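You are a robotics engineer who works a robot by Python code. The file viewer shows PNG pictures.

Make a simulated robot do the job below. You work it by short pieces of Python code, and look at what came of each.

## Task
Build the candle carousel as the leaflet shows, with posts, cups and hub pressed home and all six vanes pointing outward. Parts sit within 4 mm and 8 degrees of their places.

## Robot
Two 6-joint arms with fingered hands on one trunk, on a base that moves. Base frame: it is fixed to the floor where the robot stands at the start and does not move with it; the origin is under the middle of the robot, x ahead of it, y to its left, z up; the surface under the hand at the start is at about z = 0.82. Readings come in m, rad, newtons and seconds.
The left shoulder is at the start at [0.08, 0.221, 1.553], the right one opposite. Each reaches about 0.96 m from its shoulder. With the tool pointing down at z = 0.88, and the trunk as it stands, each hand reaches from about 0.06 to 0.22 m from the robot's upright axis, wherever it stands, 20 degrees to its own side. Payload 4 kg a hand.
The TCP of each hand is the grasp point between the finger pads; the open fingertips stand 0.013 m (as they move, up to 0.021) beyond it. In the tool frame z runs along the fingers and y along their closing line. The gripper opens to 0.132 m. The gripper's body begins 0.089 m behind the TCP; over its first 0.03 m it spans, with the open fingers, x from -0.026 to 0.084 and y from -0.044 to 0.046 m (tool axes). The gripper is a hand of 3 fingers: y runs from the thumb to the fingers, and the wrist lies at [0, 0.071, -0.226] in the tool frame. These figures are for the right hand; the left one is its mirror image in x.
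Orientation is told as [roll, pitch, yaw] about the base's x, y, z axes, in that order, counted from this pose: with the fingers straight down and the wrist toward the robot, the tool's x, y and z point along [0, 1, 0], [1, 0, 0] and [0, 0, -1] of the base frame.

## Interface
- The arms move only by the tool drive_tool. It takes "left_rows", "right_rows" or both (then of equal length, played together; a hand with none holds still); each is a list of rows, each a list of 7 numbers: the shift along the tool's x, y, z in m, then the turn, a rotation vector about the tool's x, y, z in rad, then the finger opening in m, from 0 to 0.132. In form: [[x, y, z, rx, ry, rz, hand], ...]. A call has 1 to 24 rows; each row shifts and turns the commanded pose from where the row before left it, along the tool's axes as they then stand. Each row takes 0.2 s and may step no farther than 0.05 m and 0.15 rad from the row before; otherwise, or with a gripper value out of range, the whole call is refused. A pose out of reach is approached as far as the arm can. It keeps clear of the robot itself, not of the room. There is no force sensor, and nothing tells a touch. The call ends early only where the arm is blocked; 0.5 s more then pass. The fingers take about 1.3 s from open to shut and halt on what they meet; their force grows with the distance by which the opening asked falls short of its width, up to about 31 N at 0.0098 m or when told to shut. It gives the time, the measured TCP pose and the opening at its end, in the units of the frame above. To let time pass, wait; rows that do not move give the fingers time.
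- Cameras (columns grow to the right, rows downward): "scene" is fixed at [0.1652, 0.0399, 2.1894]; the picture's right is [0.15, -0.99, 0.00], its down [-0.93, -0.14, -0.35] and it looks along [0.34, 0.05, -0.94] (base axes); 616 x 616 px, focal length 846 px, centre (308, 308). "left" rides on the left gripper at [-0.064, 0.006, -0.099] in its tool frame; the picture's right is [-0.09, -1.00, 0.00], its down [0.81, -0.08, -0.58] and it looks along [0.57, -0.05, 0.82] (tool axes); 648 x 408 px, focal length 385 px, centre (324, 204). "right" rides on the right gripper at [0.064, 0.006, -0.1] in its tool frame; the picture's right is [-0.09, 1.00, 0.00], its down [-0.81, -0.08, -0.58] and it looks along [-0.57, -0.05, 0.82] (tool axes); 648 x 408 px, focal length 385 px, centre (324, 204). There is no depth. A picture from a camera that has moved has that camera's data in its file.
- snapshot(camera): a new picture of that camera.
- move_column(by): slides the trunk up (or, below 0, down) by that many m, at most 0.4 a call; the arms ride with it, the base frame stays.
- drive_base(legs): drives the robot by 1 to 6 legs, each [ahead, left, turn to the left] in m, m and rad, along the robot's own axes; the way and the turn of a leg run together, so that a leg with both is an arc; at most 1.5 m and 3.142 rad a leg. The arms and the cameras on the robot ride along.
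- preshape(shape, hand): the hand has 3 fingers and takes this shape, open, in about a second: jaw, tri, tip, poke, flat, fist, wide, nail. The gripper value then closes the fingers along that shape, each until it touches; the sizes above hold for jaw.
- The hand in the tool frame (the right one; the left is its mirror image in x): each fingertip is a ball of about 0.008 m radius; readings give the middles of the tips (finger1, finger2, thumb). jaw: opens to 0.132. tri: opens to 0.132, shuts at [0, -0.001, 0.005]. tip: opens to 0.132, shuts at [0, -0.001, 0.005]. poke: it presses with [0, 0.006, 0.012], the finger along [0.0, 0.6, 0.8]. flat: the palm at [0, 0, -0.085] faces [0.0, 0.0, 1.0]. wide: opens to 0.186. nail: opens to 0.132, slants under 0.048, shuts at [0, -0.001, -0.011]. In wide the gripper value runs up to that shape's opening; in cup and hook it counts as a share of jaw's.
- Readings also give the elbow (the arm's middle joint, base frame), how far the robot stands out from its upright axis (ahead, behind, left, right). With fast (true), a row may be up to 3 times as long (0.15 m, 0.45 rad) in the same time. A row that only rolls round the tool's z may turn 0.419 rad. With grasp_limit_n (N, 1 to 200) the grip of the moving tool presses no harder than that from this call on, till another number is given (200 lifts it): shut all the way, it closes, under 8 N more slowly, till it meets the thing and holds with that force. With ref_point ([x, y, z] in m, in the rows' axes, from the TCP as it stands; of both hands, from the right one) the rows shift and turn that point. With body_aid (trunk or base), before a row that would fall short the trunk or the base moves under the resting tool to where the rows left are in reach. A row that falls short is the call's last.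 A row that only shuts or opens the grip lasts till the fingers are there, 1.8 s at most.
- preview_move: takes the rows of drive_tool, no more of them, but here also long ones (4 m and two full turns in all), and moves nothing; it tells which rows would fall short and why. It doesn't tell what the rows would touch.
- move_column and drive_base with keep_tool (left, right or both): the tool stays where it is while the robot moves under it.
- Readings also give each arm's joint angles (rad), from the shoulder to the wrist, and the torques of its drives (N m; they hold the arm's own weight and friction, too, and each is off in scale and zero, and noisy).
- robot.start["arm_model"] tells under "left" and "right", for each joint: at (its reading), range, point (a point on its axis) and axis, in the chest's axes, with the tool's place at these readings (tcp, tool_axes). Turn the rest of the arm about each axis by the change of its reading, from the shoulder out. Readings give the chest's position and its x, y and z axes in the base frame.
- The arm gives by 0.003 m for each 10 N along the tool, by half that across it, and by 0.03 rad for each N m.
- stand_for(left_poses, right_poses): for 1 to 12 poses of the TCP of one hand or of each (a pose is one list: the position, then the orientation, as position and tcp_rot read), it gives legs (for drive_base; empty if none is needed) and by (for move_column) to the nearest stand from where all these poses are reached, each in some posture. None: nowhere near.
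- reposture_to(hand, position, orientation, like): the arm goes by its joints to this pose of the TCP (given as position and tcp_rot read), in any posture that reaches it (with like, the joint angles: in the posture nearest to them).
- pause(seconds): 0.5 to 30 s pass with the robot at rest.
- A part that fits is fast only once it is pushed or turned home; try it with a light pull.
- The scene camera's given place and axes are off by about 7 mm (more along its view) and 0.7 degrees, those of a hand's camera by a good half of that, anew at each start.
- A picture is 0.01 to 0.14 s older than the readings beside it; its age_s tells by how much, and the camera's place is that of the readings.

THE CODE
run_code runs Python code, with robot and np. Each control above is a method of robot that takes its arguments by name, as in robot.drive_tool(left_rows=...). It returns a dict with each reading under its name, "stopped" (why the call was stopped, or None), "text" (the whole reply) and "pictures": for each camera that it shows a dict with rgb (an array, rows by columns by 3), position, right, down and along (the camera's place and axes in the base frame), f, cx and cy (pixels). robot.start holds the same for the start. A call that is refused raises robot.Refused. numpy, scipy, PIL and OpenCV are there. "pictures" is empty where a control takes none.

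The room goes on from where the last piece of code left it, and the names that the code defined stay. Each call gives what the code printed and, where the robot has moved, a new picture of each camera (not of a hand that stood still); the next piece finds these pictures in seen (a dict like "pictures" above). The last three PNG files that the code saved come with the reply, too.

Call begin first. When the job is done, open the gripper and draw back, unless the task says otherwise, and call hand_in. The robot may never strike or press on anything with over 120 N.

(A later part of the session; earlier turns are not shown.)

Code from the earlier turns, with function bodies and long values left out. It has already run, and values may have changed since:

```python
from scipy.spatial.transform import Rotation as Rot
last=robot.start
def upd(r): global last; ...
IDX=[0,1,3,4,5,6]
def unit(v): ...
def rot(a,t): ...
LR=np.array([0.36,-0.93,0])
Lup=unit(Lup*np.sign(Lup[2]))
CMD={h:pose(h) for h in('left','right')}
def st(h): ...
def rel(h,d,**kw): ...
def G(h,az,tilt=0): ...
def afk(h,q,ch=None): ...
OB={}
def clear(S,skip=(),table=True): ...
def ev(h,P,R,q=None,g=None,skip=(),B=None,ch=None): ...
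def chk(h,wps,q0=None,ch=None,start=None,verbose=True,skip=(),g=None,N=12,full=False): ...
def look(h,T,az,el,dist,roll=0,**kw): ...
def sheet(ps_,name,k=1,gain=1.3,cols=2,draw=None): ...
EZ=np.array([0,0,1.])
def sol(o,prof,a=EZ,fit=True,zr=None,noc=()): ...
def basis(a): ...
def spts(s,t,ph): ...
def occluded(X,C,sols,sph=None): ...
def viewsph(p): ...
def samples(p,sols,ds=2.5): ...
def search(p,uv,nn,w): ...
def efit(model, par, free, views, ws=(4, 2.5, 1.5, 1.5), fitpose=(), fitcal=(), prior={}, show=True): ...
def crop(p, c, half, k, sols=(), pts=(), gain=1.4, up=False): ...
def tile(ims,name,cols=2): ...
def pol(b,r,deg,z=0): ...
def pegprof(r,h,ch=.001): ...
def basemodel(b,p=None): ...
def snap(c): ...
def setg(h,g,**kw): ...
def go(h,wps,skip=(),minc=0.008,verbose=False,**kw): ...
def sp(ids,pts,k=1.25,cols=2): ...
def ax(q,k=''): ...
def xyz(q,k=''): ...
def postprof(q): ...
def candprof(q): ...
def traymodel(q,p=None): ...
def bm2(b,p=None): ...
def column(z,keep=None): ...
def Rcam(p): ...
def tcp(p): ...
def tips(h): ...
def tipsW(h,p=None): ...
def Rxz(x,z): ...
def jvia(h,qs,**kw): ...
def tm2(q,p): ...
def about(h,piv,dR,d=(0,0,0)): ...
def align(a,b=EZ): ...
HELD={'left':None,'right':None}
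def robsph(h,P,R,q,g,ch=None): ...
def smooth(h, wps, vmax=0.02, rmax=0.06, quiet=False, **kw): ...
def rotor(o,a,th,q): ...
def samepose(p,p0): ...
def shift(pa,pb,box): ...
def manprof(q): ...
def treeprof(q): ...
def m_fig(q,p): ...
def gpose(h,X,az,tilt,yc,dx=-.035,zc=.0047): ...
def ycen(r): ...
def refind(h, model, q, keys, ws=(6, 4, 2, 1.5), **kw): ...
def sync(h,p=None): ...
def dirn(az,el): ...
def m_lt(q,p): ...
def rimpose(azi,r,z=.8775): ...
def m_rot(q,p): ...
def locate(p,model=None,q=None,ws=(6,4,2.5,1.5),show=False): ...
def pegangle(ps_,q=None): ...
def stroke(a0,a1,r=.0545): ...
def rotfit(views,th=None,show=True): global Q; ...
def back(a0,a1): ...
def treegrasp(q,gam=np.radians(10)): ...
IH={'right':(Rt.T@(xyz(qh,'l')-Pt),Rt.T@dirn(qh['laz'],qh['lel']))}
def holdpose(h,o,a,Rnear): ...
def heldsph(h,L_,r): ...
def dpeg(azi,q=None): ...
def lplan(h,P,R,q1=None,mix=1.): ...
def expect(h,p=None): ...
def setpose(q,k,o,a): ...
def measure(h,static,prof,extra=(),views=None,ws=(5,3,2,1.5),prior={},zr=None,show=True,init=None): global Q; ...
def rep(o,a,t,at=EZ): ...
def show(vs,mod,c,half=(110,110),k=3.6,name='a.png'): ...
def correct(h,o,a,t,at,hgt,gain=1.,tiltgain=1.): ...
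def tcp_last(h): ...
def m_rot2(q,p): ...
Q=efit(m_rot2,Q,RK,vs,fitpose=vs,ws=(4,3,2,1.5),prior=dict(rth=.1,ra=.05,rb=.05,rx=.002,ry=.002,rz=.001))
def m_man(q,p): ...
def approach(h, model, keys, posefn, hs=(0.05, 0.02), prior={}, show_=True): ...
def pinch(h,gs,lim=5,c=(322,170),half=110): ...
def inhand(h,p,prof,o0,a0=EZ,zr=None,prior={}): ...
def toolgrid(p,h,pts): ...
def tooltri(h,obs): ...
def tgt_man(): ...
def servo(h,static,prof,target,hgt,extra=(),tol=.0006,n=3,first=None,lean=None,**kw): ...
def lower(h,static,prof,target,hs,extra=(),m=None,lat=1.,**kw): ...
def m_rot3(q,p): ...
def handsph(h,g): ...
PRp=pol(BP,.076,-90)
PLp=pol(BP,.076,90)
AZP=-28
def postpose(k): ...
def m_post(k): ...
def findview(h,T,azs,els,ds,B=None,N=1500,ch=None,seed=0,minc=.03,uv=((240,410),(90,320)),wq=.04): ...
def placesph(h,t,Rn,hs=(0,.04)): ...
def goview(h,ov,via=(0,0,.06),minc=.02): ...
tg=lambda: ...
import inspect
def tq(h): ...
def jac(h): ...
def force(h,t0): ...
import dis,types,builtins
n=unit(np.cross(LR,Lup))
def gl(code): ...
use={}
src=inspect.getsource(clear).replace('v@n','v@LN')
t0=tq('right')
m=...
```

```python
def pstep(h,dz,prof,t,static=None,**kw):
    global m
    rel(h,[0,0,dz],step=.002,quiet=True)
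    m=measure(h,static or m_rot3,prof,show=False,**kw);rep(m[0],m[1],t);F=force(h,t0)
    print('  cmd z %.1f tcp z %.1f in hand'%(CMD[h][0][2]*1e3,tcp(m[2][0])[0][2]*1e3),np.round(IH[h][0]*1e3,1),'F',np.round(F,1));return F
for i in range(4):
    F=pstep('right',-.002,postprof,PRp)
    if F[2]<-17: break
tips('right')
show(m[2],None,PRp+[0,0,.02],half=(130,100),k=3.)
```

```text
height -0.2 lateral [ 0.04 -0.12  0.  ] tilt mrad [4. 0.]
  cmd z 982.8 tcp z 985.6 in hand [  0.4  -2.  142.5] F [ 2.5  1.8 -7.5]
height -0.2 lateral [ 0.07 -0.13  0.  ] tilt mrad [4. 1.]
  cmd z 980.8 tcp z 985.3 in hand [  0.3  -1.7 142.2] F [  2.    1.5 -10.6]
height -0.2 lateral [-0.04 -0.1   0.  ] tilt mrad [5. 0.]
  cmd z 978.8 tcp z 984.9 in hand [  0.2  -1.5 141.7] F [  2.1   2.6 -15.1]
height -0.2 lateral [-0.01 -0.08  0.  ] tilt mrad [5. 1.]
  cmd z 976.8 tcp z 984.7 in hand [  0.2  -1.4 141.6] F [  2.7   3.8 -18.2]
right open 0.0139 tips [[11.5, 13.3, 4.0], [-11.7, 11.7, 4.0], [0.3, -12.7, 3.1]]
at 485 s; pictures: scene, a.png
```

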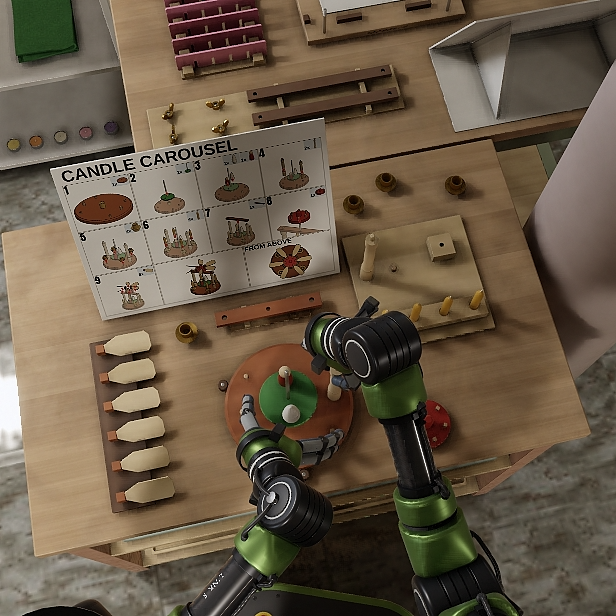

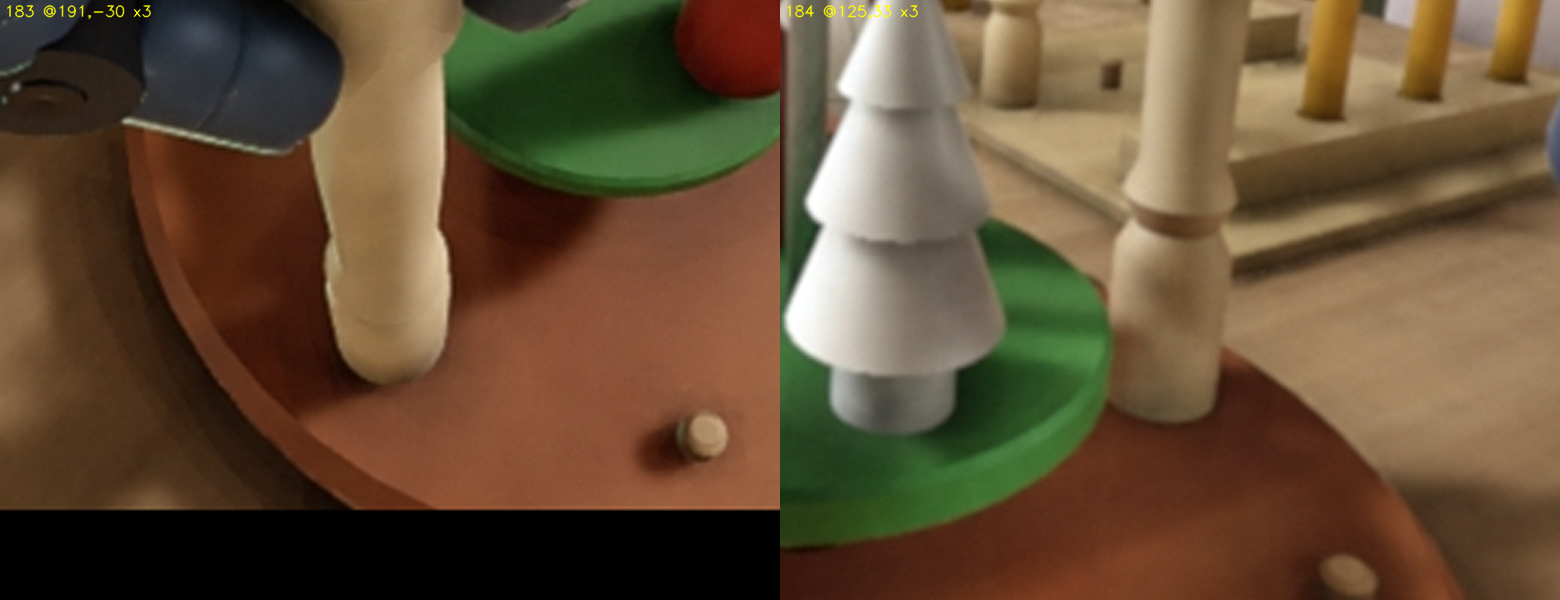

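```python
rel('right',[0,0,.009],step=.003,quiet=True)
m=measure('right',m_rot3,postprof,show=False);rep(m[0],m[1],PRp);print(np.round(force('right',t0),1),IH['right'][0]*1e3)
setg('right',0.0,grasp_limit_n=2);upd(robot.pause(seconds=.5));tips('right')
for i in range(3):
    F=pstep('right',.002,postprof,PRp)
    if m[0][2]-PRp[2]>.0008: break
tips('right')
show(m[2],m[3],PRp+[0,0,.02],half=(130,100),k=3.)
```

```text
height -0.2 lateral [-0.   -0.02  0.  ] tilt mrad [ 4. -0.]
[-0.   2.7  0.4] [  0.7658  -2.1928 142.3633]
right open 0.013 tips [[11.9, 16.2, 4.6], [-11.8, 14.0, 5.7], [0.3, -15.4, 3.7]]
height -0.1 lateral [ 0.12 -0.15  0.  ] tilt mrad [3. 1.]
  cmd z 987.8 tcp z 987.1 in hand [  0.9  -1.3 143.9] F [-0.7  1.5  1.9]
height 0.0 lateral [ 0.17 -0.56  0.  ] tilt mrad [1. 3.]
  cmd z 989.8 tcp z 988.5 in hand [  1.1  -1.1 145.2] F [ 0.9 -0.1  1.8]
height 0.0 lateral [ 0.27 -0.6   0.  ] tilt mrad [-1.  5.]
  cmd z 991.8 tcp z 990.9 in hand [  1.2  -1.3 147.5] F [-0.2  1.2  3.7]
right open 0.0137 tips [[11.9, 16.2, 4.6], [-12.1, 14.7, 5.2], [0.3, -15.4, 3.7]]
at 490 s; pictures: scene, right, a.png
```

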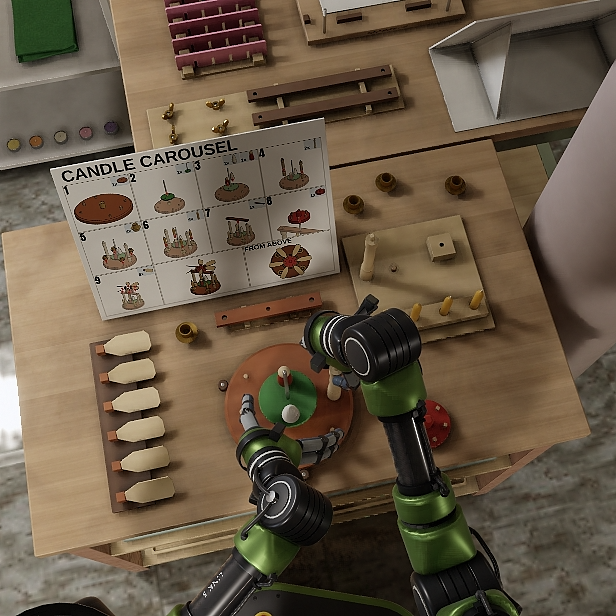

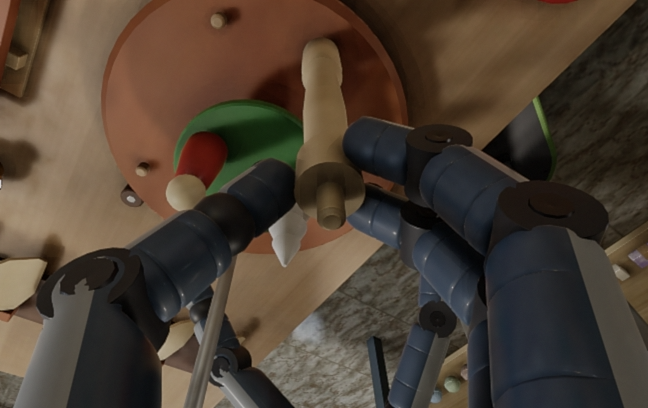

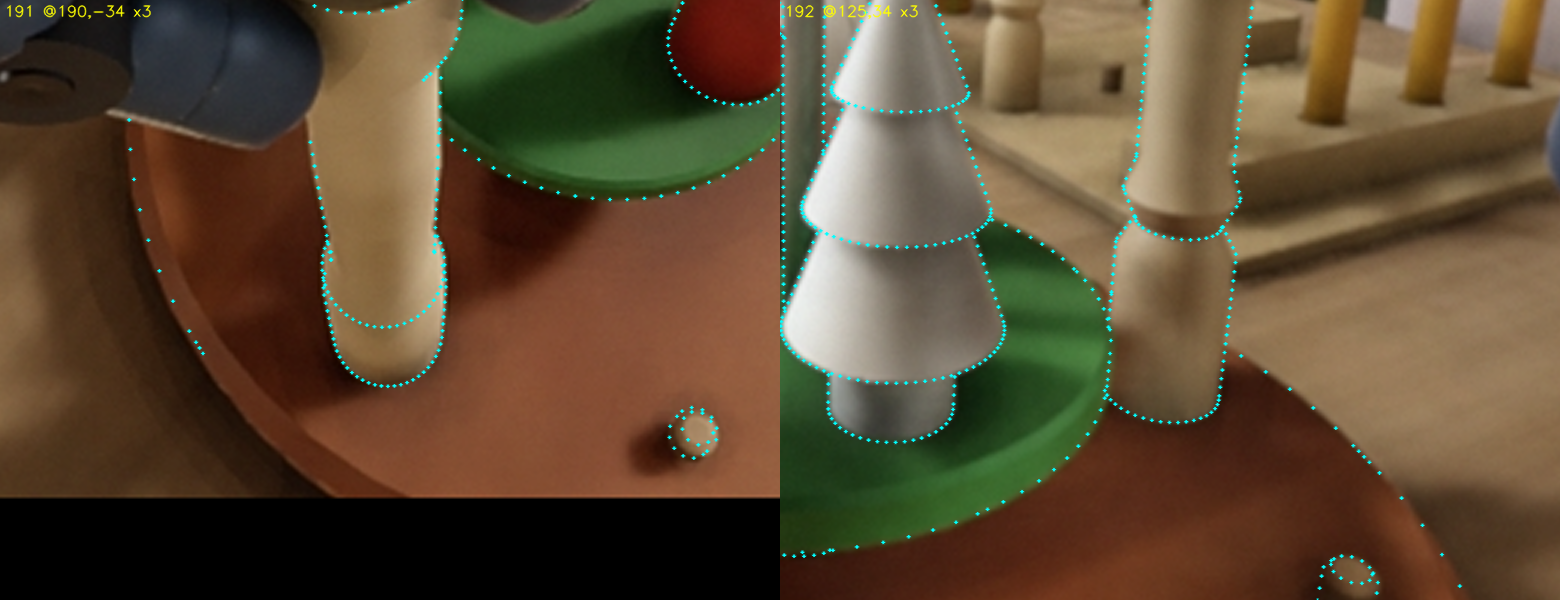

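```python
rel('right',[0,0,-.004],step=.002,quiet=True)
setg('right',0.05,grasp_limit_n=10);upd(robot.pause(seconds=.5));HELD['right']=None
OB['postR']=(PRp[0],PRp[1],.0112,.84,.995);OB['postRpin']=(PRp[0],PRp[1],.004,.99,1.009)
print(chk('right',[(CMD['right'][0]+[0,0,.07],CMD['right'][1])],full=True))
rel('right',[0,0,.07],step=.02)
def m_p1(q,p): return m_rot3(q,p)+[sol(PRp,postprof(q))]
vs=[snap('left'),snap('right')]
for p in vs: locate(p,m_p1)
Q=efit(m_p1,Q,['rx','ry','rz','ra','rb','rth'],vs,fitpose=vs,ws=(4,2.5,1.5))
print([v['dp']*1e3 for v in vs],np.degrees(Q['rth']))
tile([crop(p,(324,204),(324,204),1.25,m_p1(Q,p)) for p in vs],'a.png',2)
```

```text
wp [0.526  0.0575 1.0578] q [-0.49  0.45  1.86  0.35 -1.73  2.71] margin 0.28 min 0.28 jump 0.02 clear (0.009, 'postR')
(0.277446834486873, (0.009, 'postR'), np.float64(0.018738697070699084))
right t 493.7 P [0.5234 0.0575 1.0595] err mm [-2.6 -0.   1.7] mrad [ 0. -2.  2.] open 0.0502 q [-0.5   0.44  1.89  0.35 -1.74  2.72] cz 1.4032
n [988, 628] med [0.36, 0.28]
rx=495.62(0.07) ry=124.14(0.05) rz=881.20(0.07) ra=-1.34(0.93) rb=-2.48(0.68) rth=3459.85(1.24)
[array([-0.667 , -0.3542, -0.1012, -0.2635,  0.1794, -1.0907]), array([-1.4765,  0.3923,  0.3574, -0.4   , -1.8926, -0.4383])] 198.23459259397228
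at 494 s; pictures: scene, right, a.png
```

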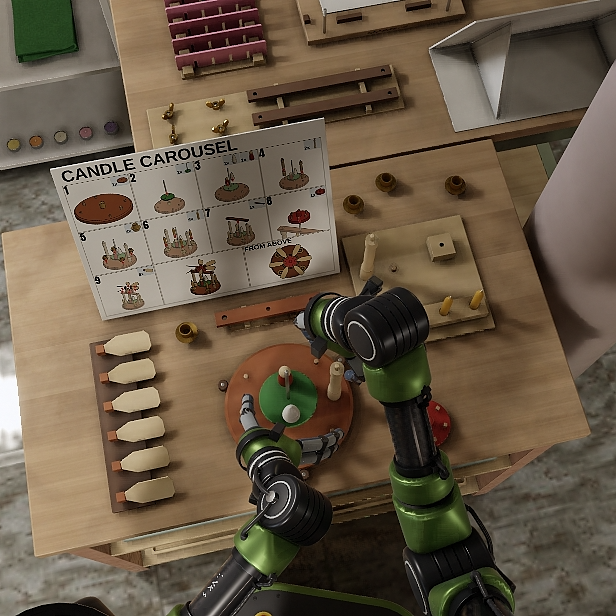

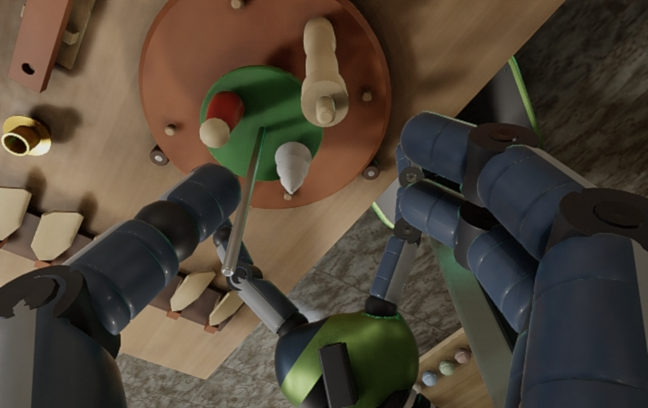

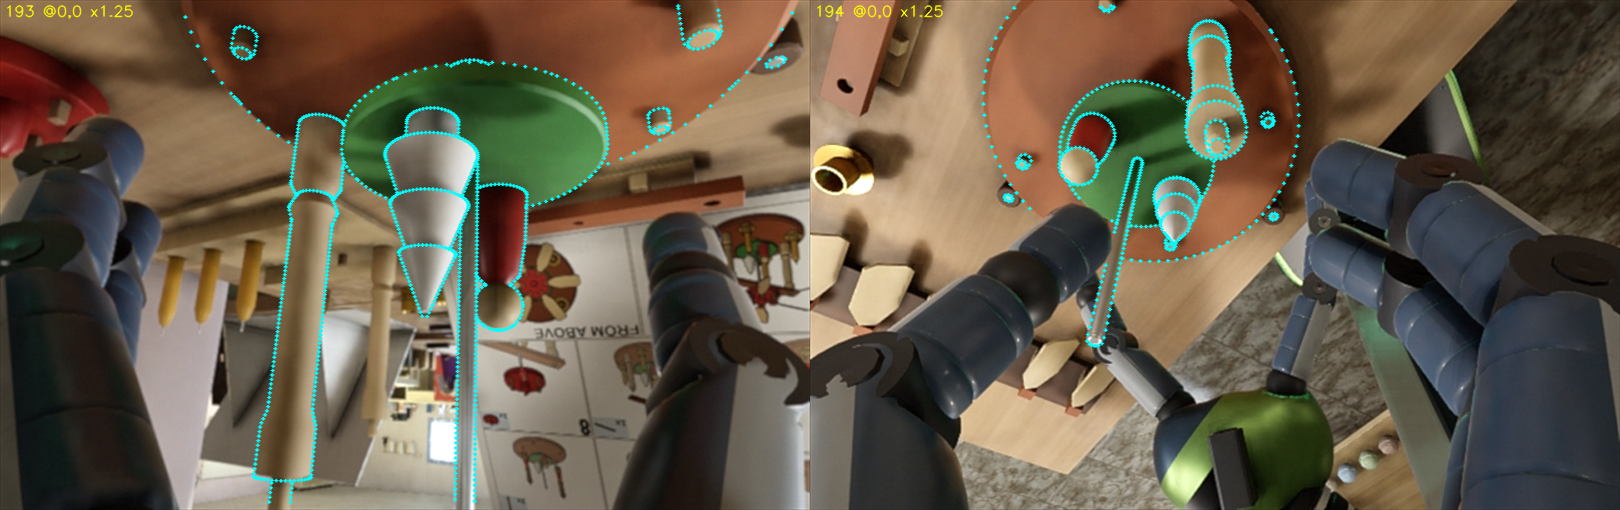

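```python
print(AZP,Q['pz'])
setg('right',0.06)
Pg,Rg=postpose('p1')(Q)
go('right',[(CMD['right'][0]+[0,0,.01],CMD['right'][1]),(Pg+[0,0,.10],Rg)],verbose=True)
Pg,Rg,q,p=approach('right',m_post('p1'),['p1x','p1y','pz'],postpose('p1'),hs=(.06,.03),prior=dict(p1x=.003,p1y=.003,pz=.001))
print(Pg);tile([crop(p,(324,204),(324,204),1.6,m_post('p1')(q,p))],'a.png',1)
```

```text
-28 0.825
wp [0.526  0.0575 1.0678] q [-0.49  0.47  1.87  0.35 -1.75  2.72] margin 0.25 min 0.25 jump 0.03 clear (0.044, 'spindle')
wp [0.7497 0.0317 1.0706] q [-0.3   0.99  0.88  0.46 -1.39  2.39] margin 0.61 min 0.25 jump 0.13 clear (0.05, 'postRpin')
right t 496.2 P [0.7452 0.0309 1.0708] err mm [-4.5 -0.8  0.2] mrad [-2.  3.  2.] open 0.0594 q [-0.3   0.96  0.96  0.45 -1.43  2.41] cz 1.4015
n [165] med [0.23]
p1x=746.07(0.14) p1y=28.02(0.09) pz=825.26(0.41)
off [ 3.2058 -0.2904  0.1581]
n [189] med [0.24]
p1x=746.87(0.12) p1y=28.52(0.08) pz=825.54(0.28)
off [ 1.8813 -0.331   0.7879]
[0.75   0.0305 0.9719]
at 500 s; pictures: scene, right, a.png
```

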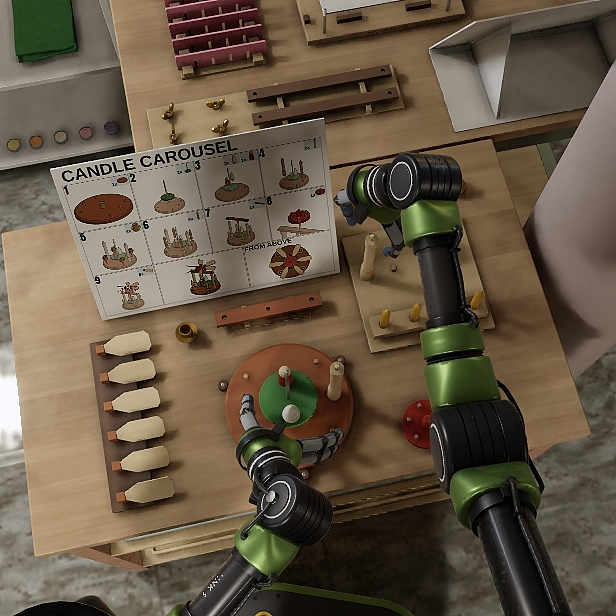

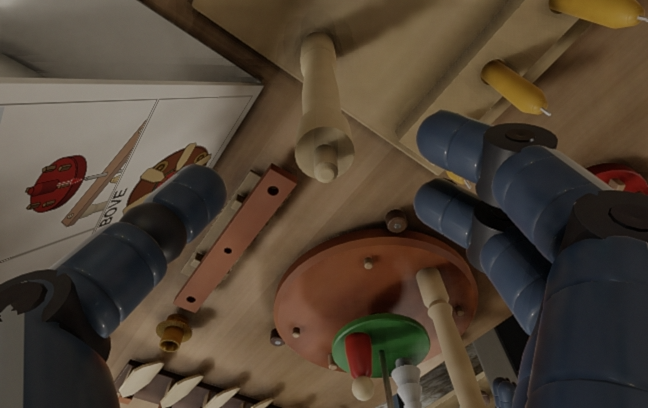

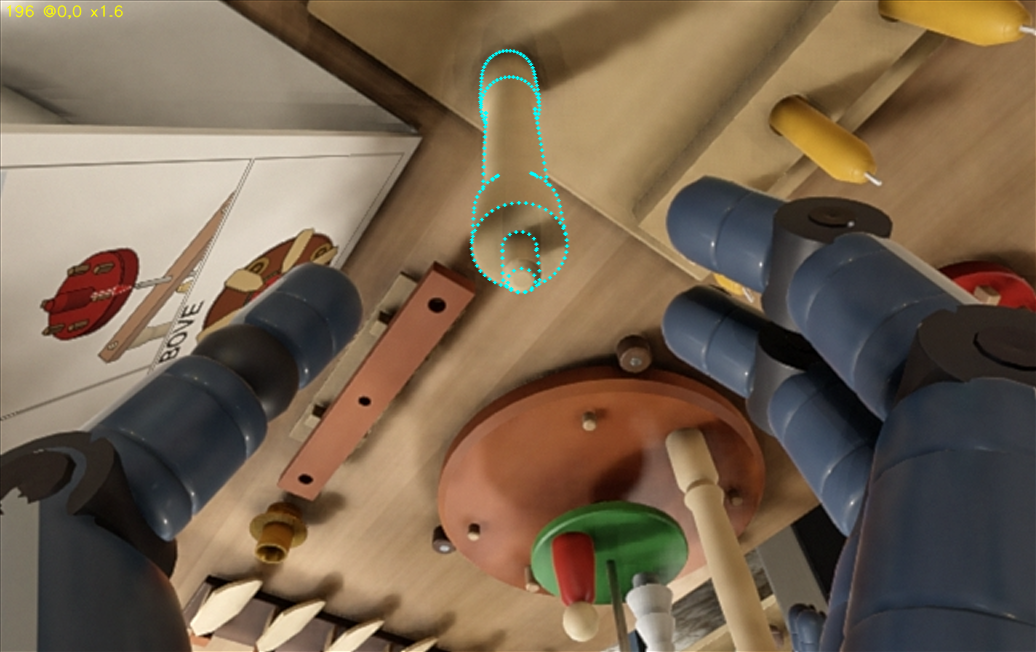

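```python
smooth('right',[(Pg,Rg)],vmax=.01)
p=snap('right');q=efit(m_post('p1'),q,['p1x','p1y','pz'],[p],ws=(7,4,2.5,1.5),prior=dict(p1x=.003,p1y=.003,pz=.001))
d=postpose('p1')(q)[0]-tcp(p)[0];print(d*1e3)
if np.linalg.norm(d)>.001 and np.linalg.norm(d)<.005: rel('right',d,step=.002)
p=pinch('right',(.03,.02,.015,.011,.007),lim=6)
setg('right',.003,grasp_limit_n=12);upd(robot.pause(seconds=.5));tips('right')
p1=snap('right');o0=np.array([q['p1x'],q['p1y'],q['pz']]);qq,mod=inhand('right',p1,postprof,o0)
smooth('right',[(CMD['right'][0]+[0,0,.02],CMD['right'][1])],vmax=.004)
p2=snap('right');qq,mod=inhand('right',p2,postprof,*expect('right',p2))
tile([crop(p,(324,160),(200,160),2.,mod(qq,p) if p is p2 else ()) for p in(p1,p2)],'a.png',2)
```

```text
right t 501.2 P [0.7461 0.0294 0.9724] err mm [-3.9 -1.1  0.5] mrad [-2.  1.  1.] open 0.0594 q [-0.3   0.91  0.76  0.48 -1.21  2.29] cz 1.4015
n [233] med [0.24]
p1x=747.53(0.10) p1y=28.01(0.06) pz=825.80(0.17)
[ 0.8487 -0.2736  0.2575]
right open 0.031 tips [[11.8, 22.9, 4.7], [-12.5, 23.7, 4.8], [-0.3, -24.0, 3.8]]
right open 0.0184 tips [[12.2, 18.0, 5.2], [-11.9, 17.7, 5.9], [-0.6, -18.8, 3.8]]
right open 0.0177 tips [[11.8, 14.7, 4.3], [-12.6, 13.9, 3.3], [0.3, -14.4, 3.0]]
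right open 0.0177 tips [[11.8, 14.7, 4.3], [-12.6, 13.9, 3.3], [0.3, -14.4, 3.0]]
right open 0.0177 tips [[11.8, 14.7, 4.3], [-12.6, 13.9, 3.3], [0.3, -14.4, 3.0]]
right open 0.0162 tips [[12.2, 14.9, 2.7], [-12.3, 12.7, 4.0], [-0.1, -13.8, 3.1]]
n [231] med [0.26]
hx=747.15(0.11) hy=28.54(0.08) hz=826.52(0.24) ha=1.37(0.99) hb=-4.63(0.68)
in hand [ -0.1998  -3.2892 144.6916] [ 0.0064  0.0409 -0.9991]
right t 511.6 P [0.7474 0.0299 0.9925] err mm [-2.6 -0.6  0.6] mrad [-2.  1.  1.] open 0.0162 q [-0.3   0.92  0.81  0.47 -1.26  2.32] cz 1.4015
n [226] med [0.29]
hx=746.79(0.12) hy=29.57(0.09) hz=847.10(0.24) ha=7.33(1.05) hb=-6.78(0.73)
in hand [ -0.8036  -3.0915 144.63  ] [ 0.0108  0.0395 -0.9992]
at 512 s; pictures: scene, right, a.png
```

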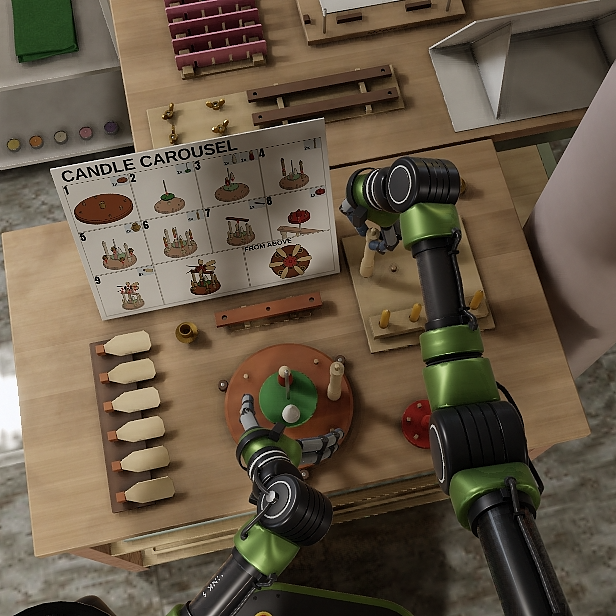

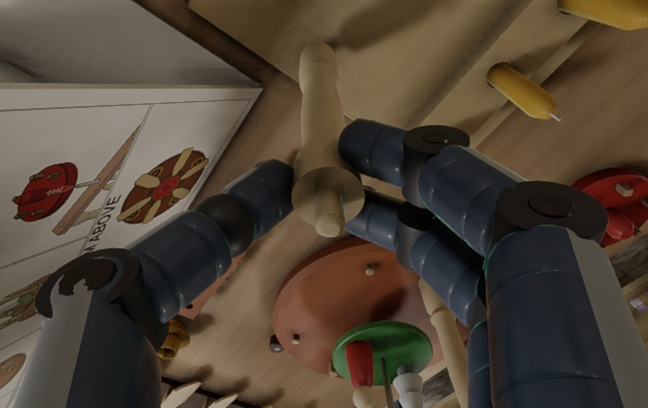

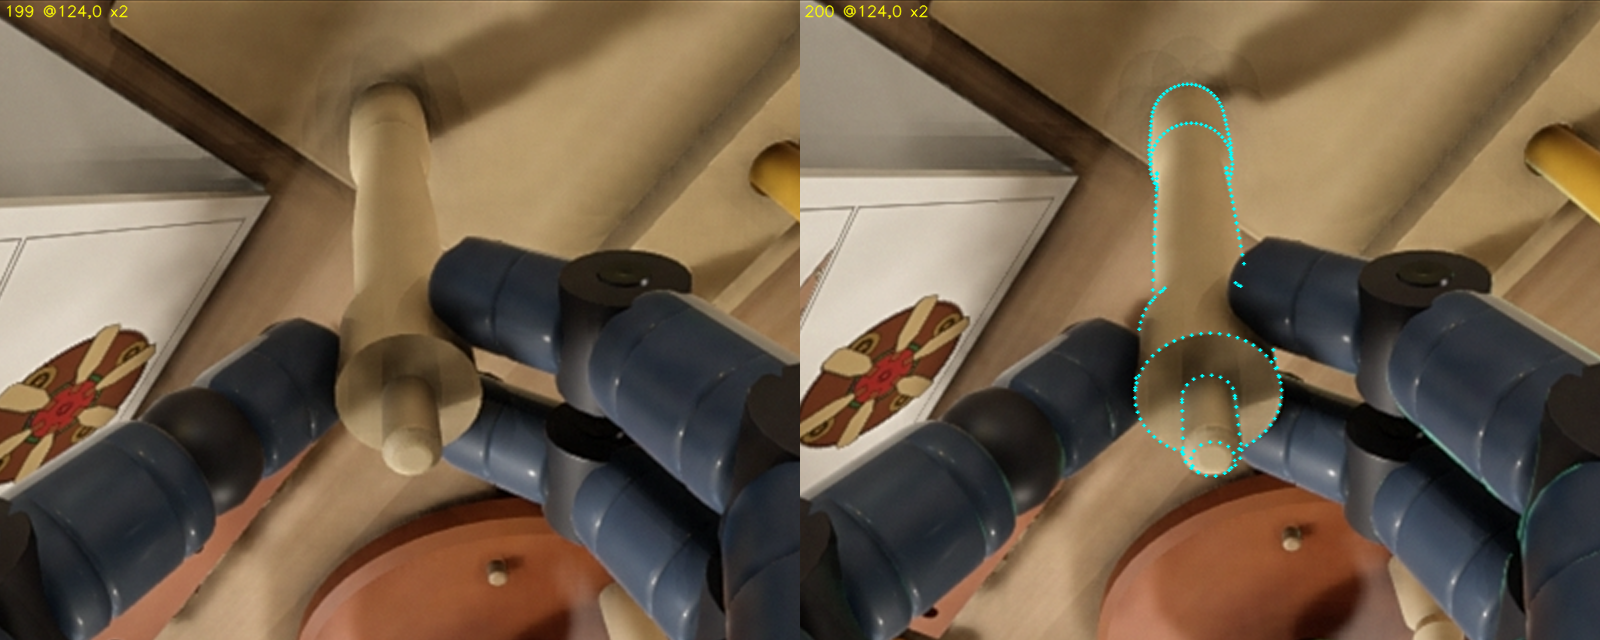

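```python
OB.pop('post1');heldsph('right',.165,.012)
smooth('right',[(CMD['right'][0]+[0,0,.08],CMD['right'][1])],vmax=.015)
for az in(-30,-25,-20,-10,0,10):
    Rn=G('right',az)@rot([1,0,0],-.035);out=[]
    for hh in(0,.04):
        P,R=holdpose('right',PLp+[0,0,hh],EZ,Rn);out.append(ev('right',P,R,skip=('base','peg90'),B=False))
    print(az,[(np.round(o[0],2),round(o[1],2),o[2]) for o in out])
Rn=G('right',-20)@rot([1,0,0],-.035)
ov=findview('left',PLp+[0,0,.012],(-100,20),(10,45),(.13,.22),B=placesph('right',PLp,Rn))
```

```text
right t 513.8 P [0.7475 0.0297 1.0717] err mm [-2.5 -0.8 -0.2] mrad [-3. -1.  2.] open 0.0161 q [-0.3   0.96  0.96  0.45 -1.43  2.4 ] cz 1.4016
-30 [(array([-0.8 ,  0.44,  1.64,  0.14, -1.45,  2.92]), 0.09, (0.017, 'rotor')), (array([-0.8 ,  0.49,  1.7 ,  0.14, -1.54,  2.93]), 0.07, (0.02, 'rotor'))]
-25 [(array([-0.79,  0.45,  1.64,  0.2 , -1.46,  2.83]), 0.17, (0.017, 'rotor')), (array([-0.79,  0.49,  1.69,  0.2 , -1.55,  2.85]), 0.15, (0.02, 'rotor'))]
-20 [(array([-0.78,  0.45,  1.63,  0.26, -1.48,  2.75]), 0.25, (0.017, 'rotor')), (array([-0.78,  0.5 ,  1.68,  0.26, -1.57,  2.77]), 0.23, (0.02, 'rotor'))]
-10 [(array([-0.76,  0.46,  1.61,  0.36, -1.52,  2.59]), 0.42, (0.017, 'rotor')), (array([-0.76,  0.51,  1.66,  0.36, -1.61,  2.62]), 0.38, (0.02, 'rotor'))]
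0 [(array([-0.74,  0.48,  1.59,  0.46, -1.58,  2.43]), 0.43, (0.017, 'rotor')), (array([-0.74,  0.52,  1.64,  0.46, -1.66,  2.47]), 0.34, (0.02, 'rotor'))]
10 [(array([-0.73,  0.5 ,  1.55,  0.54, -1.65,  2.28]), 0.36, (0.017, 'rotor')), (array([-0.73,  0.54,  1.61,  0.55, -1.73,  2.33]), 0.28, (0.02, 'rotor'))]
-0.05 [0.4353 0.2259 0.9116] [ 0.3  -0.3   2.21  0.21 -1.19 -2.51] (0.033, 'other') (-50, 35, 0.19, 350, 123)
at 514 s; pictures: scene, right
```

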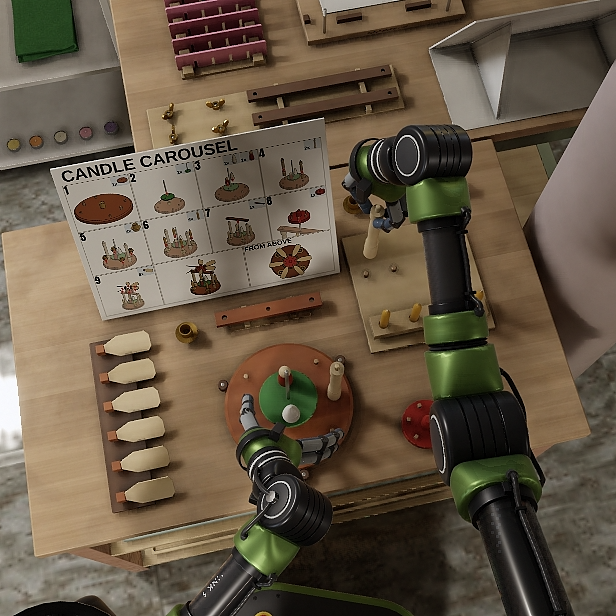

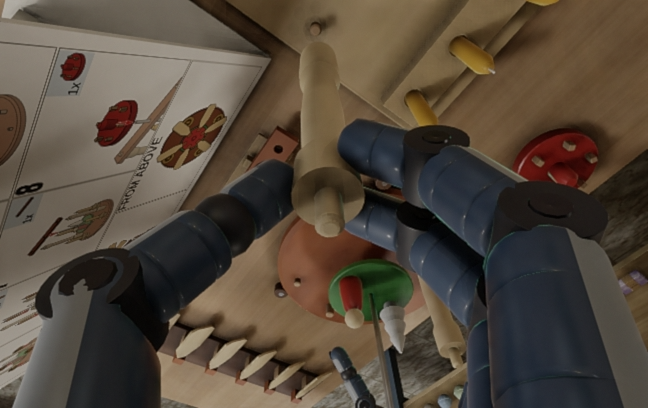

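```python
Rn=G('right',-5)@rot([1,0,0],-.035)
ov=findview('left',PLp+[0,0,.012],(-130,10),(12,45),(.17,.28),B=placesph('right',PLp,Rn),N=4000,minc=.035)
print(len(ov))
for o in ov[:8]: print(round(o[0],2),o[1],np.round(o[3],2),o[4],o[5])
```

```text
-0.01 [0.4233 0.2716 0.9468] [ 0.5  -0.22  2.24  0.3  -1.46 -2.44] (0.049, 'vane2') (-53, 34, 0.24, 328, 93)
-0.04 [0.4096 0.2608 0.9427] [ 0.37 -0.17  2.26  0.09 -1.64 -2.34] (0.041, 'vane3') (-49, 39, 0.24, 342, 150)
-0.08 [0.4296 0.271  0.9639] [ 0.41 -0.11  2.25  0.21 -1.61 -2.55] (0.038, 'other') (-60, 42, 0.25, 336, 107)
37
-0.01 [0.4233 0.2716 0.9468] [ 0.5  -0.22  2.24  0.3  -1.46 -2.44] (0.049, 'vane2') (-53, 34, 0.24, 328, 93)
-0.04 [0.4096 0.2608 0.9427] [ 0.37 -0.17  2.26  0.09 -1.64 -2.34] (0.041, 'vane3') (-49, 39, 0.24, 342, 150)
-0.08 [0.4296 0.271  0.9639] [ 0.41 -0.11  2.25  0.21 -1.61 -2.55] (0.038, 'other') (-60, 42, 0.25, 336, 107)
-0.08 [0.3993 0.2872 0.9358] [ 0.38 -0.23  2.3  -0.02 -1.54 -2.4 ] (0.043, 'vane2') (-49, 36, 0.26, 289, 180)
-0.09 [0.4221 0.3069 0.9295] [ 0.31 -0.04  2.13 -0.09 -1.68 -2.67] (0.035, 'vane1') (-66, 39, 0.26, 276, 236)
-0.1 [0.3996 0.3104 0.935 ] [ 0.27 -0.24  2.32 -0.19 -1.44 -2.62] (0.047, 'other') (-54, 39, 0.27, 265, 248)
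-0.1 [0.3844 0.2074 0.9426] [ 0.09 -0.28  2.37 -0.22 -1.77 -1.82] (0.039, 'other') (-20, 42, 0.24, 380, 185)
-0.14 [0.4378 0.2751 0.953 ] [ 0.47 -0.06  2.14  0.39 -1.59 -2.76] (0.038, 'other') (-69, 38, 0.24, 346, 112)
at 514 s; pictures: none, as the robot has not moved
```

```python
P,R=CMD['left'];W=[(P-R[:,2]*.03+[0,0,.03],R)];print(chk('left',W,full=True))
go('left',W,step=.015)
goview('left',ov,minc=.03)
p=snap('left');locate(p,m_p1,show=True)
tile([crop(p,(324,204),(324,204),1.6,m_p1(Q,p))],'a.png',1)
```

```text
wp [0.4309 0.1164 0.977 ] q [-0.6  -0.31  2.35 -0.87 -1.63 -1.26] margin 0.21 min 0.21 jump 0.02 clear (0.037, 'rotor')
(0.21173568631746198, (0.037, 'rotor'), np.float64(0.021949249642676527))
left t 515.0 P [0.4336 0.117  0.9758] err mm [ 2.7  0.6 -1.2] mrad [ 4. -1. -1.] open 0.1318 q [-0.61 -0.32  2.35 -0.88 -1.63 -1.24] cz 1.4015
view (-53, 34, 0.24, 328, 93) (0.18016265382077323, (0.043, 'tree'), np.float64(0.12300540281002426))
left t 518.4 P [0.4258 0.2737 0.9452] err mm [ 2.5  2.1 -1.6] mrad [ 3. -0. -2.] open 0.1318 q [ 0.51 -0.22  2.24  0.3  -1.45 -2.45] cz 1.4016
n [792] med [0.42]
at 518 s; pictures: scene, left, a.png
```

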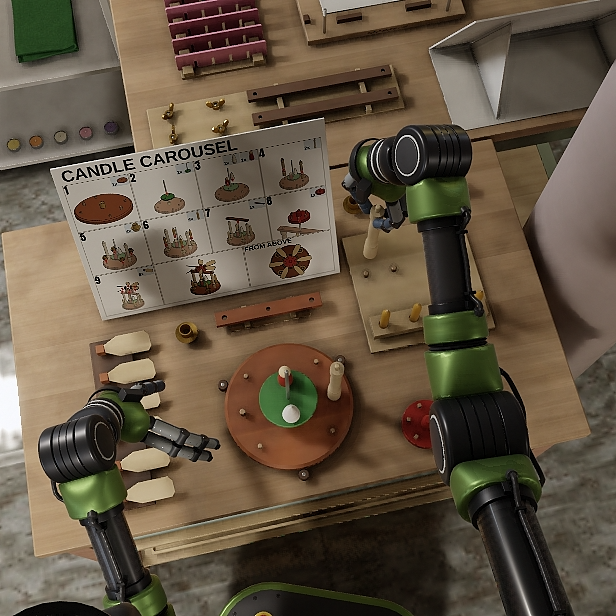

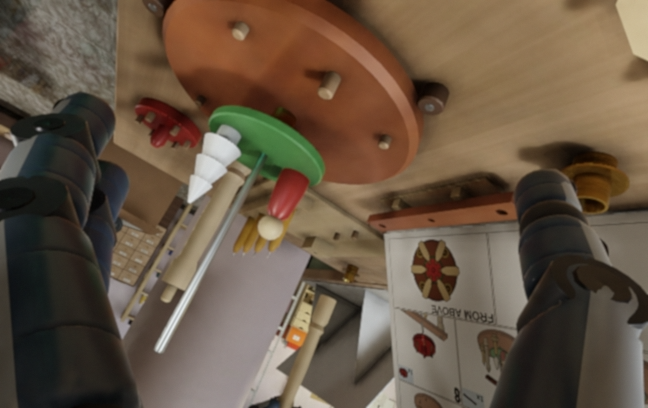

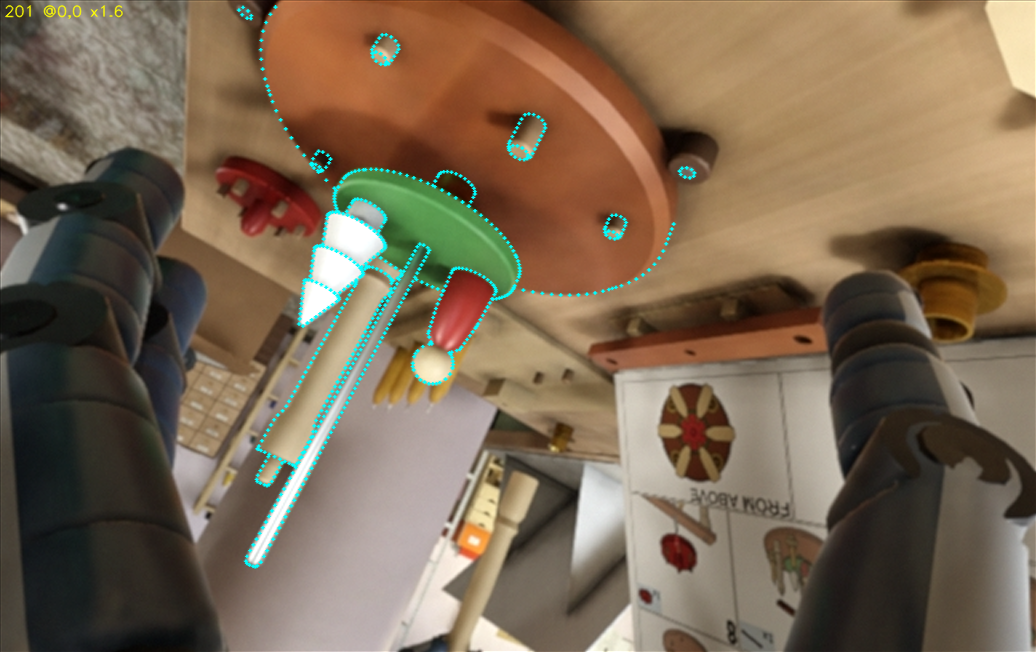

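```python
W=[holdpose('right',x,EZ,R_) for x,R_ in[([.63,.10,.95],G('right',-15)),([.55,.22,.95],Rn),(PLp+[0,.003,.08],Rn)]]
go('right',W,verbose=True,minc=.02,step=.025)
smooth('right',[holdpose('right',PLp+[0,0,.035],EZ,Rn)],vmax=.012)
tg=lambda:(PLp,EZ)
m=measure('right',m_p1,postprof,ws=(8,5,3,2,1.5));rep(m[0],m[1],PLp)
m=servo('right',m_p1,postprof,tg,.019,first=m)
show(m[2],m[3],PLp+[0,0,.02],half=(130,100),k=3.)
```

```text
wp [0.6299 0.1027 1.0946] q [-0.46  0.78  1.39  0.47 -1.68  2.46] margin 0.33 min 0.33 jump 0.05 clear (0.047, 'leaflet')
wp [0.5495 0.2227 1.0946] q [-0.69  0.79  1.36  0.45 -1.64  2.49] margin 0.36 min 0.33 jump 0.05 clear (0.049, 'man')
wp [0.4675 0.2004 1.068 ] q [-0.75  0.57  1.68  0.42 -1.72  2.59] margin 0.29 min 0.29 jump 0.05 clear (0.05, 'rotor')
right t 522.3 P [0.4649 0.2005 1.0703] err mm [-2.6  0.1  2.3] mrad [8. 3. 3.] open 0.0148 q [-0.76  0.56  1.71  0.42 -1.72  2.6 ] cz 1.4035
right t 523.9 P [0.4644 0.198  1.0236] err mm [-3.1  0.6  0.6] mrad [ 5.  3. -2.] open 0.0147 q [-0.76  0.5   1.67  0.42 -1.63  2.55] cz 1.4035
n [456, 954] med [0.32, 0.37]
hx=468.31(0.08) hy=197.49(0.09) hz=880.42(0.10) ha=-21.38(0.80) hb=-11.72(0.78)
height 37.0 lateral [0.31 2.73 0.  ] tilt mrad [-21. -12.]
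height 37.0 lateral [0.31 2.73 0.  ] tilt mrad [-21. -12.]
height 19.2 lateral [ 0.85 -0.63  0.  ] tilt mrad [-6.  2.]
height 18.2 lateral [ 0.28 -0.17  0.  ] tilt mrad [-6.  1.]
at 526 s; pictures: scene, right, a.png
```

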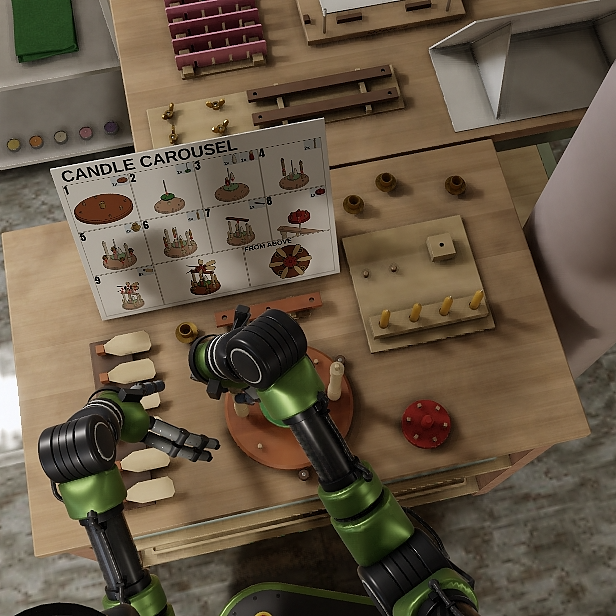

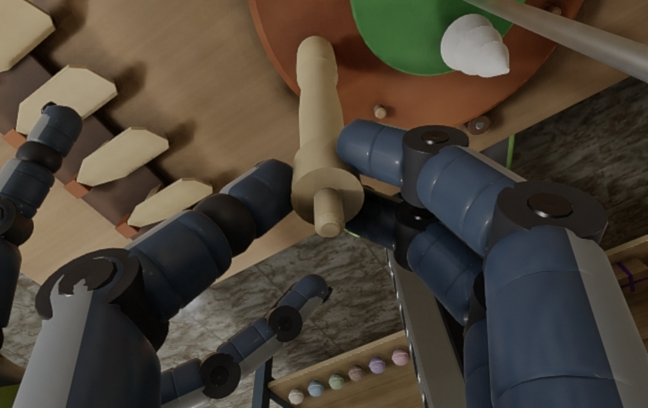

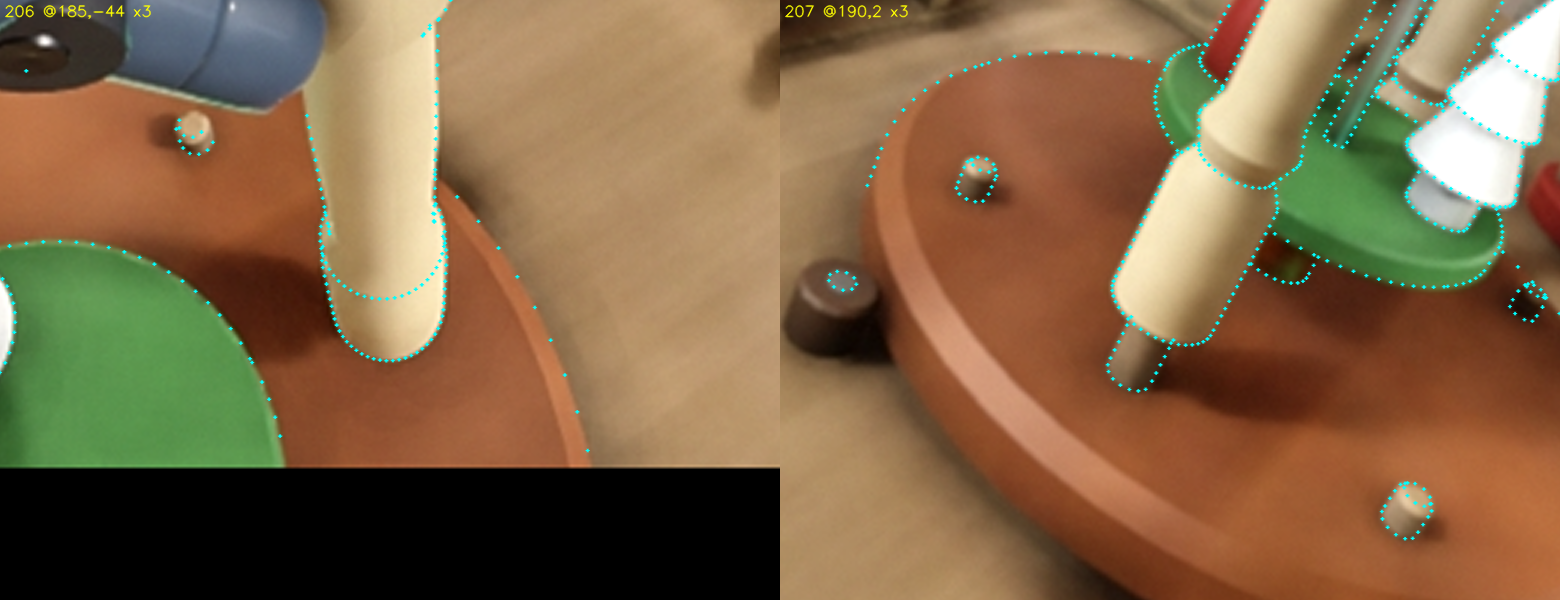

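```python
t0=tq('right')
m=lower('right',m_p1,postprof,tg,(.015,.012,.008,.004),m=m)
print(np.round(force('right',t0),1))
if m[0][2]-PLp[2]<.0065:
    setg('right',0.0,grasp_limit_n=22);upd(robot.pause(seconds=.5));t0=tq('right')
    for i in range(9):
        F=pstep('right',-.002,postprof,PLp,m_p1)
        if F[2]<-17: break
show(m[2],m[3],PLp+[0,0,.02],half=(130,100),k=3.)
```

```text
height 14.9 lateral [-0.19 -0.41  0.  ] tilt mrad [-6.  1.]
   in hand [  3.0996  -4.16   143.8388] [-0.0124  0.0459 -0.9989] rotor [ -1.3  -2.5 198.2]
height 12.1 lateral [0.07 0.21 0.  ] tilt mrad [-6.  2.]
   in hand [  2.9906  -4.088  143.8803] [-0.0117  0.0455 -0.9989] rotor [ -1.3  -2.5 198.2]
height 7.9 lateral [-0.49 -0.07  0.  ] tilt mrad [-5.  3.]
   in hand [  3.0728  -4.0551 143.8779] [-0.0123  0.0452 -0.9989] rotor [ -1.3  -2.5 198.2]
height 4.3 lateral [-0.48 -0.04  0.  ] tilt mrad [-7.  2.]
   in hand [  3.2001  -4.0059 143.7701] [-0.0127  0.0444 -0.9989] rotor [ -1.3  -2.5 198.2]
[-0.6 -1.1  0.2]
height 3.1 lateral [-0.59  0.01  0.  ] tilt mrad [-3.  1.]
  cmd z 988.7 tcp z 990.0 in hand [  2.7  -4.2 143.5] F [ 0.2 -1.5 -0.3]
height 1.2 lateral [-0.57  0.02  0.  ] tilt mrad [-0.  0.]
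  cmd z 986.7 tcp z 988.0 in hand [  2.4  -4.2 143.4] F [ 1.1  0.2 -0.9]
height -0.8 lateral [-0.59  0.04  0.  ] tilt mrad [-8.  4.]
  cmd z 984.7 tcp z 986.1 in hand [  3.4  -3.9 143.4] F [ 1.8  0.1 -2.3]
height -0.6 lateral [-0.21 -0.11  0.  ] tilt mrad [ 0. -0.]
  cmd z 982.7 tcp z 985.8 in hand [  2.2  -4.  143. ] F [-1.   3.5 -5.7]
height -0.5 lateral [-0.26 -0.08  0.  ] tilt mrad [ 0. -1.]
  cmd z 980.7 tcp z 985.8 in hand [  2.1  -4.  142.8] F [ 0.4  1.5 -8. ]
height -0.8 lateral [-0.41 -0.03  0.  ] tilt mrad [ 1. -1.]
  cmd z 978.7 tcp z 985.4 in hand [  1.8  -3.7 142.8] F [ -0.4   1.3 -12.1]
height -0.7 lateral [-0.35 -0.02  0.  ] tilt mrad [ 1. -1.]
  cmd z 976.7 tcp z 985.3 in hand [  1.8  -3.6 142.6] F [  0.   1. -13.]
height -0.8 lateral [-0.41  0.02  0.  ] tilt mrad [ 1. -1.]
  cmd z 974.7 tcp z 985.0 in hand [  1.5  -3.3 142.4] F [  0.7   2.3 -17.2]
at 534 s; pictures: scene, right, a.png
```

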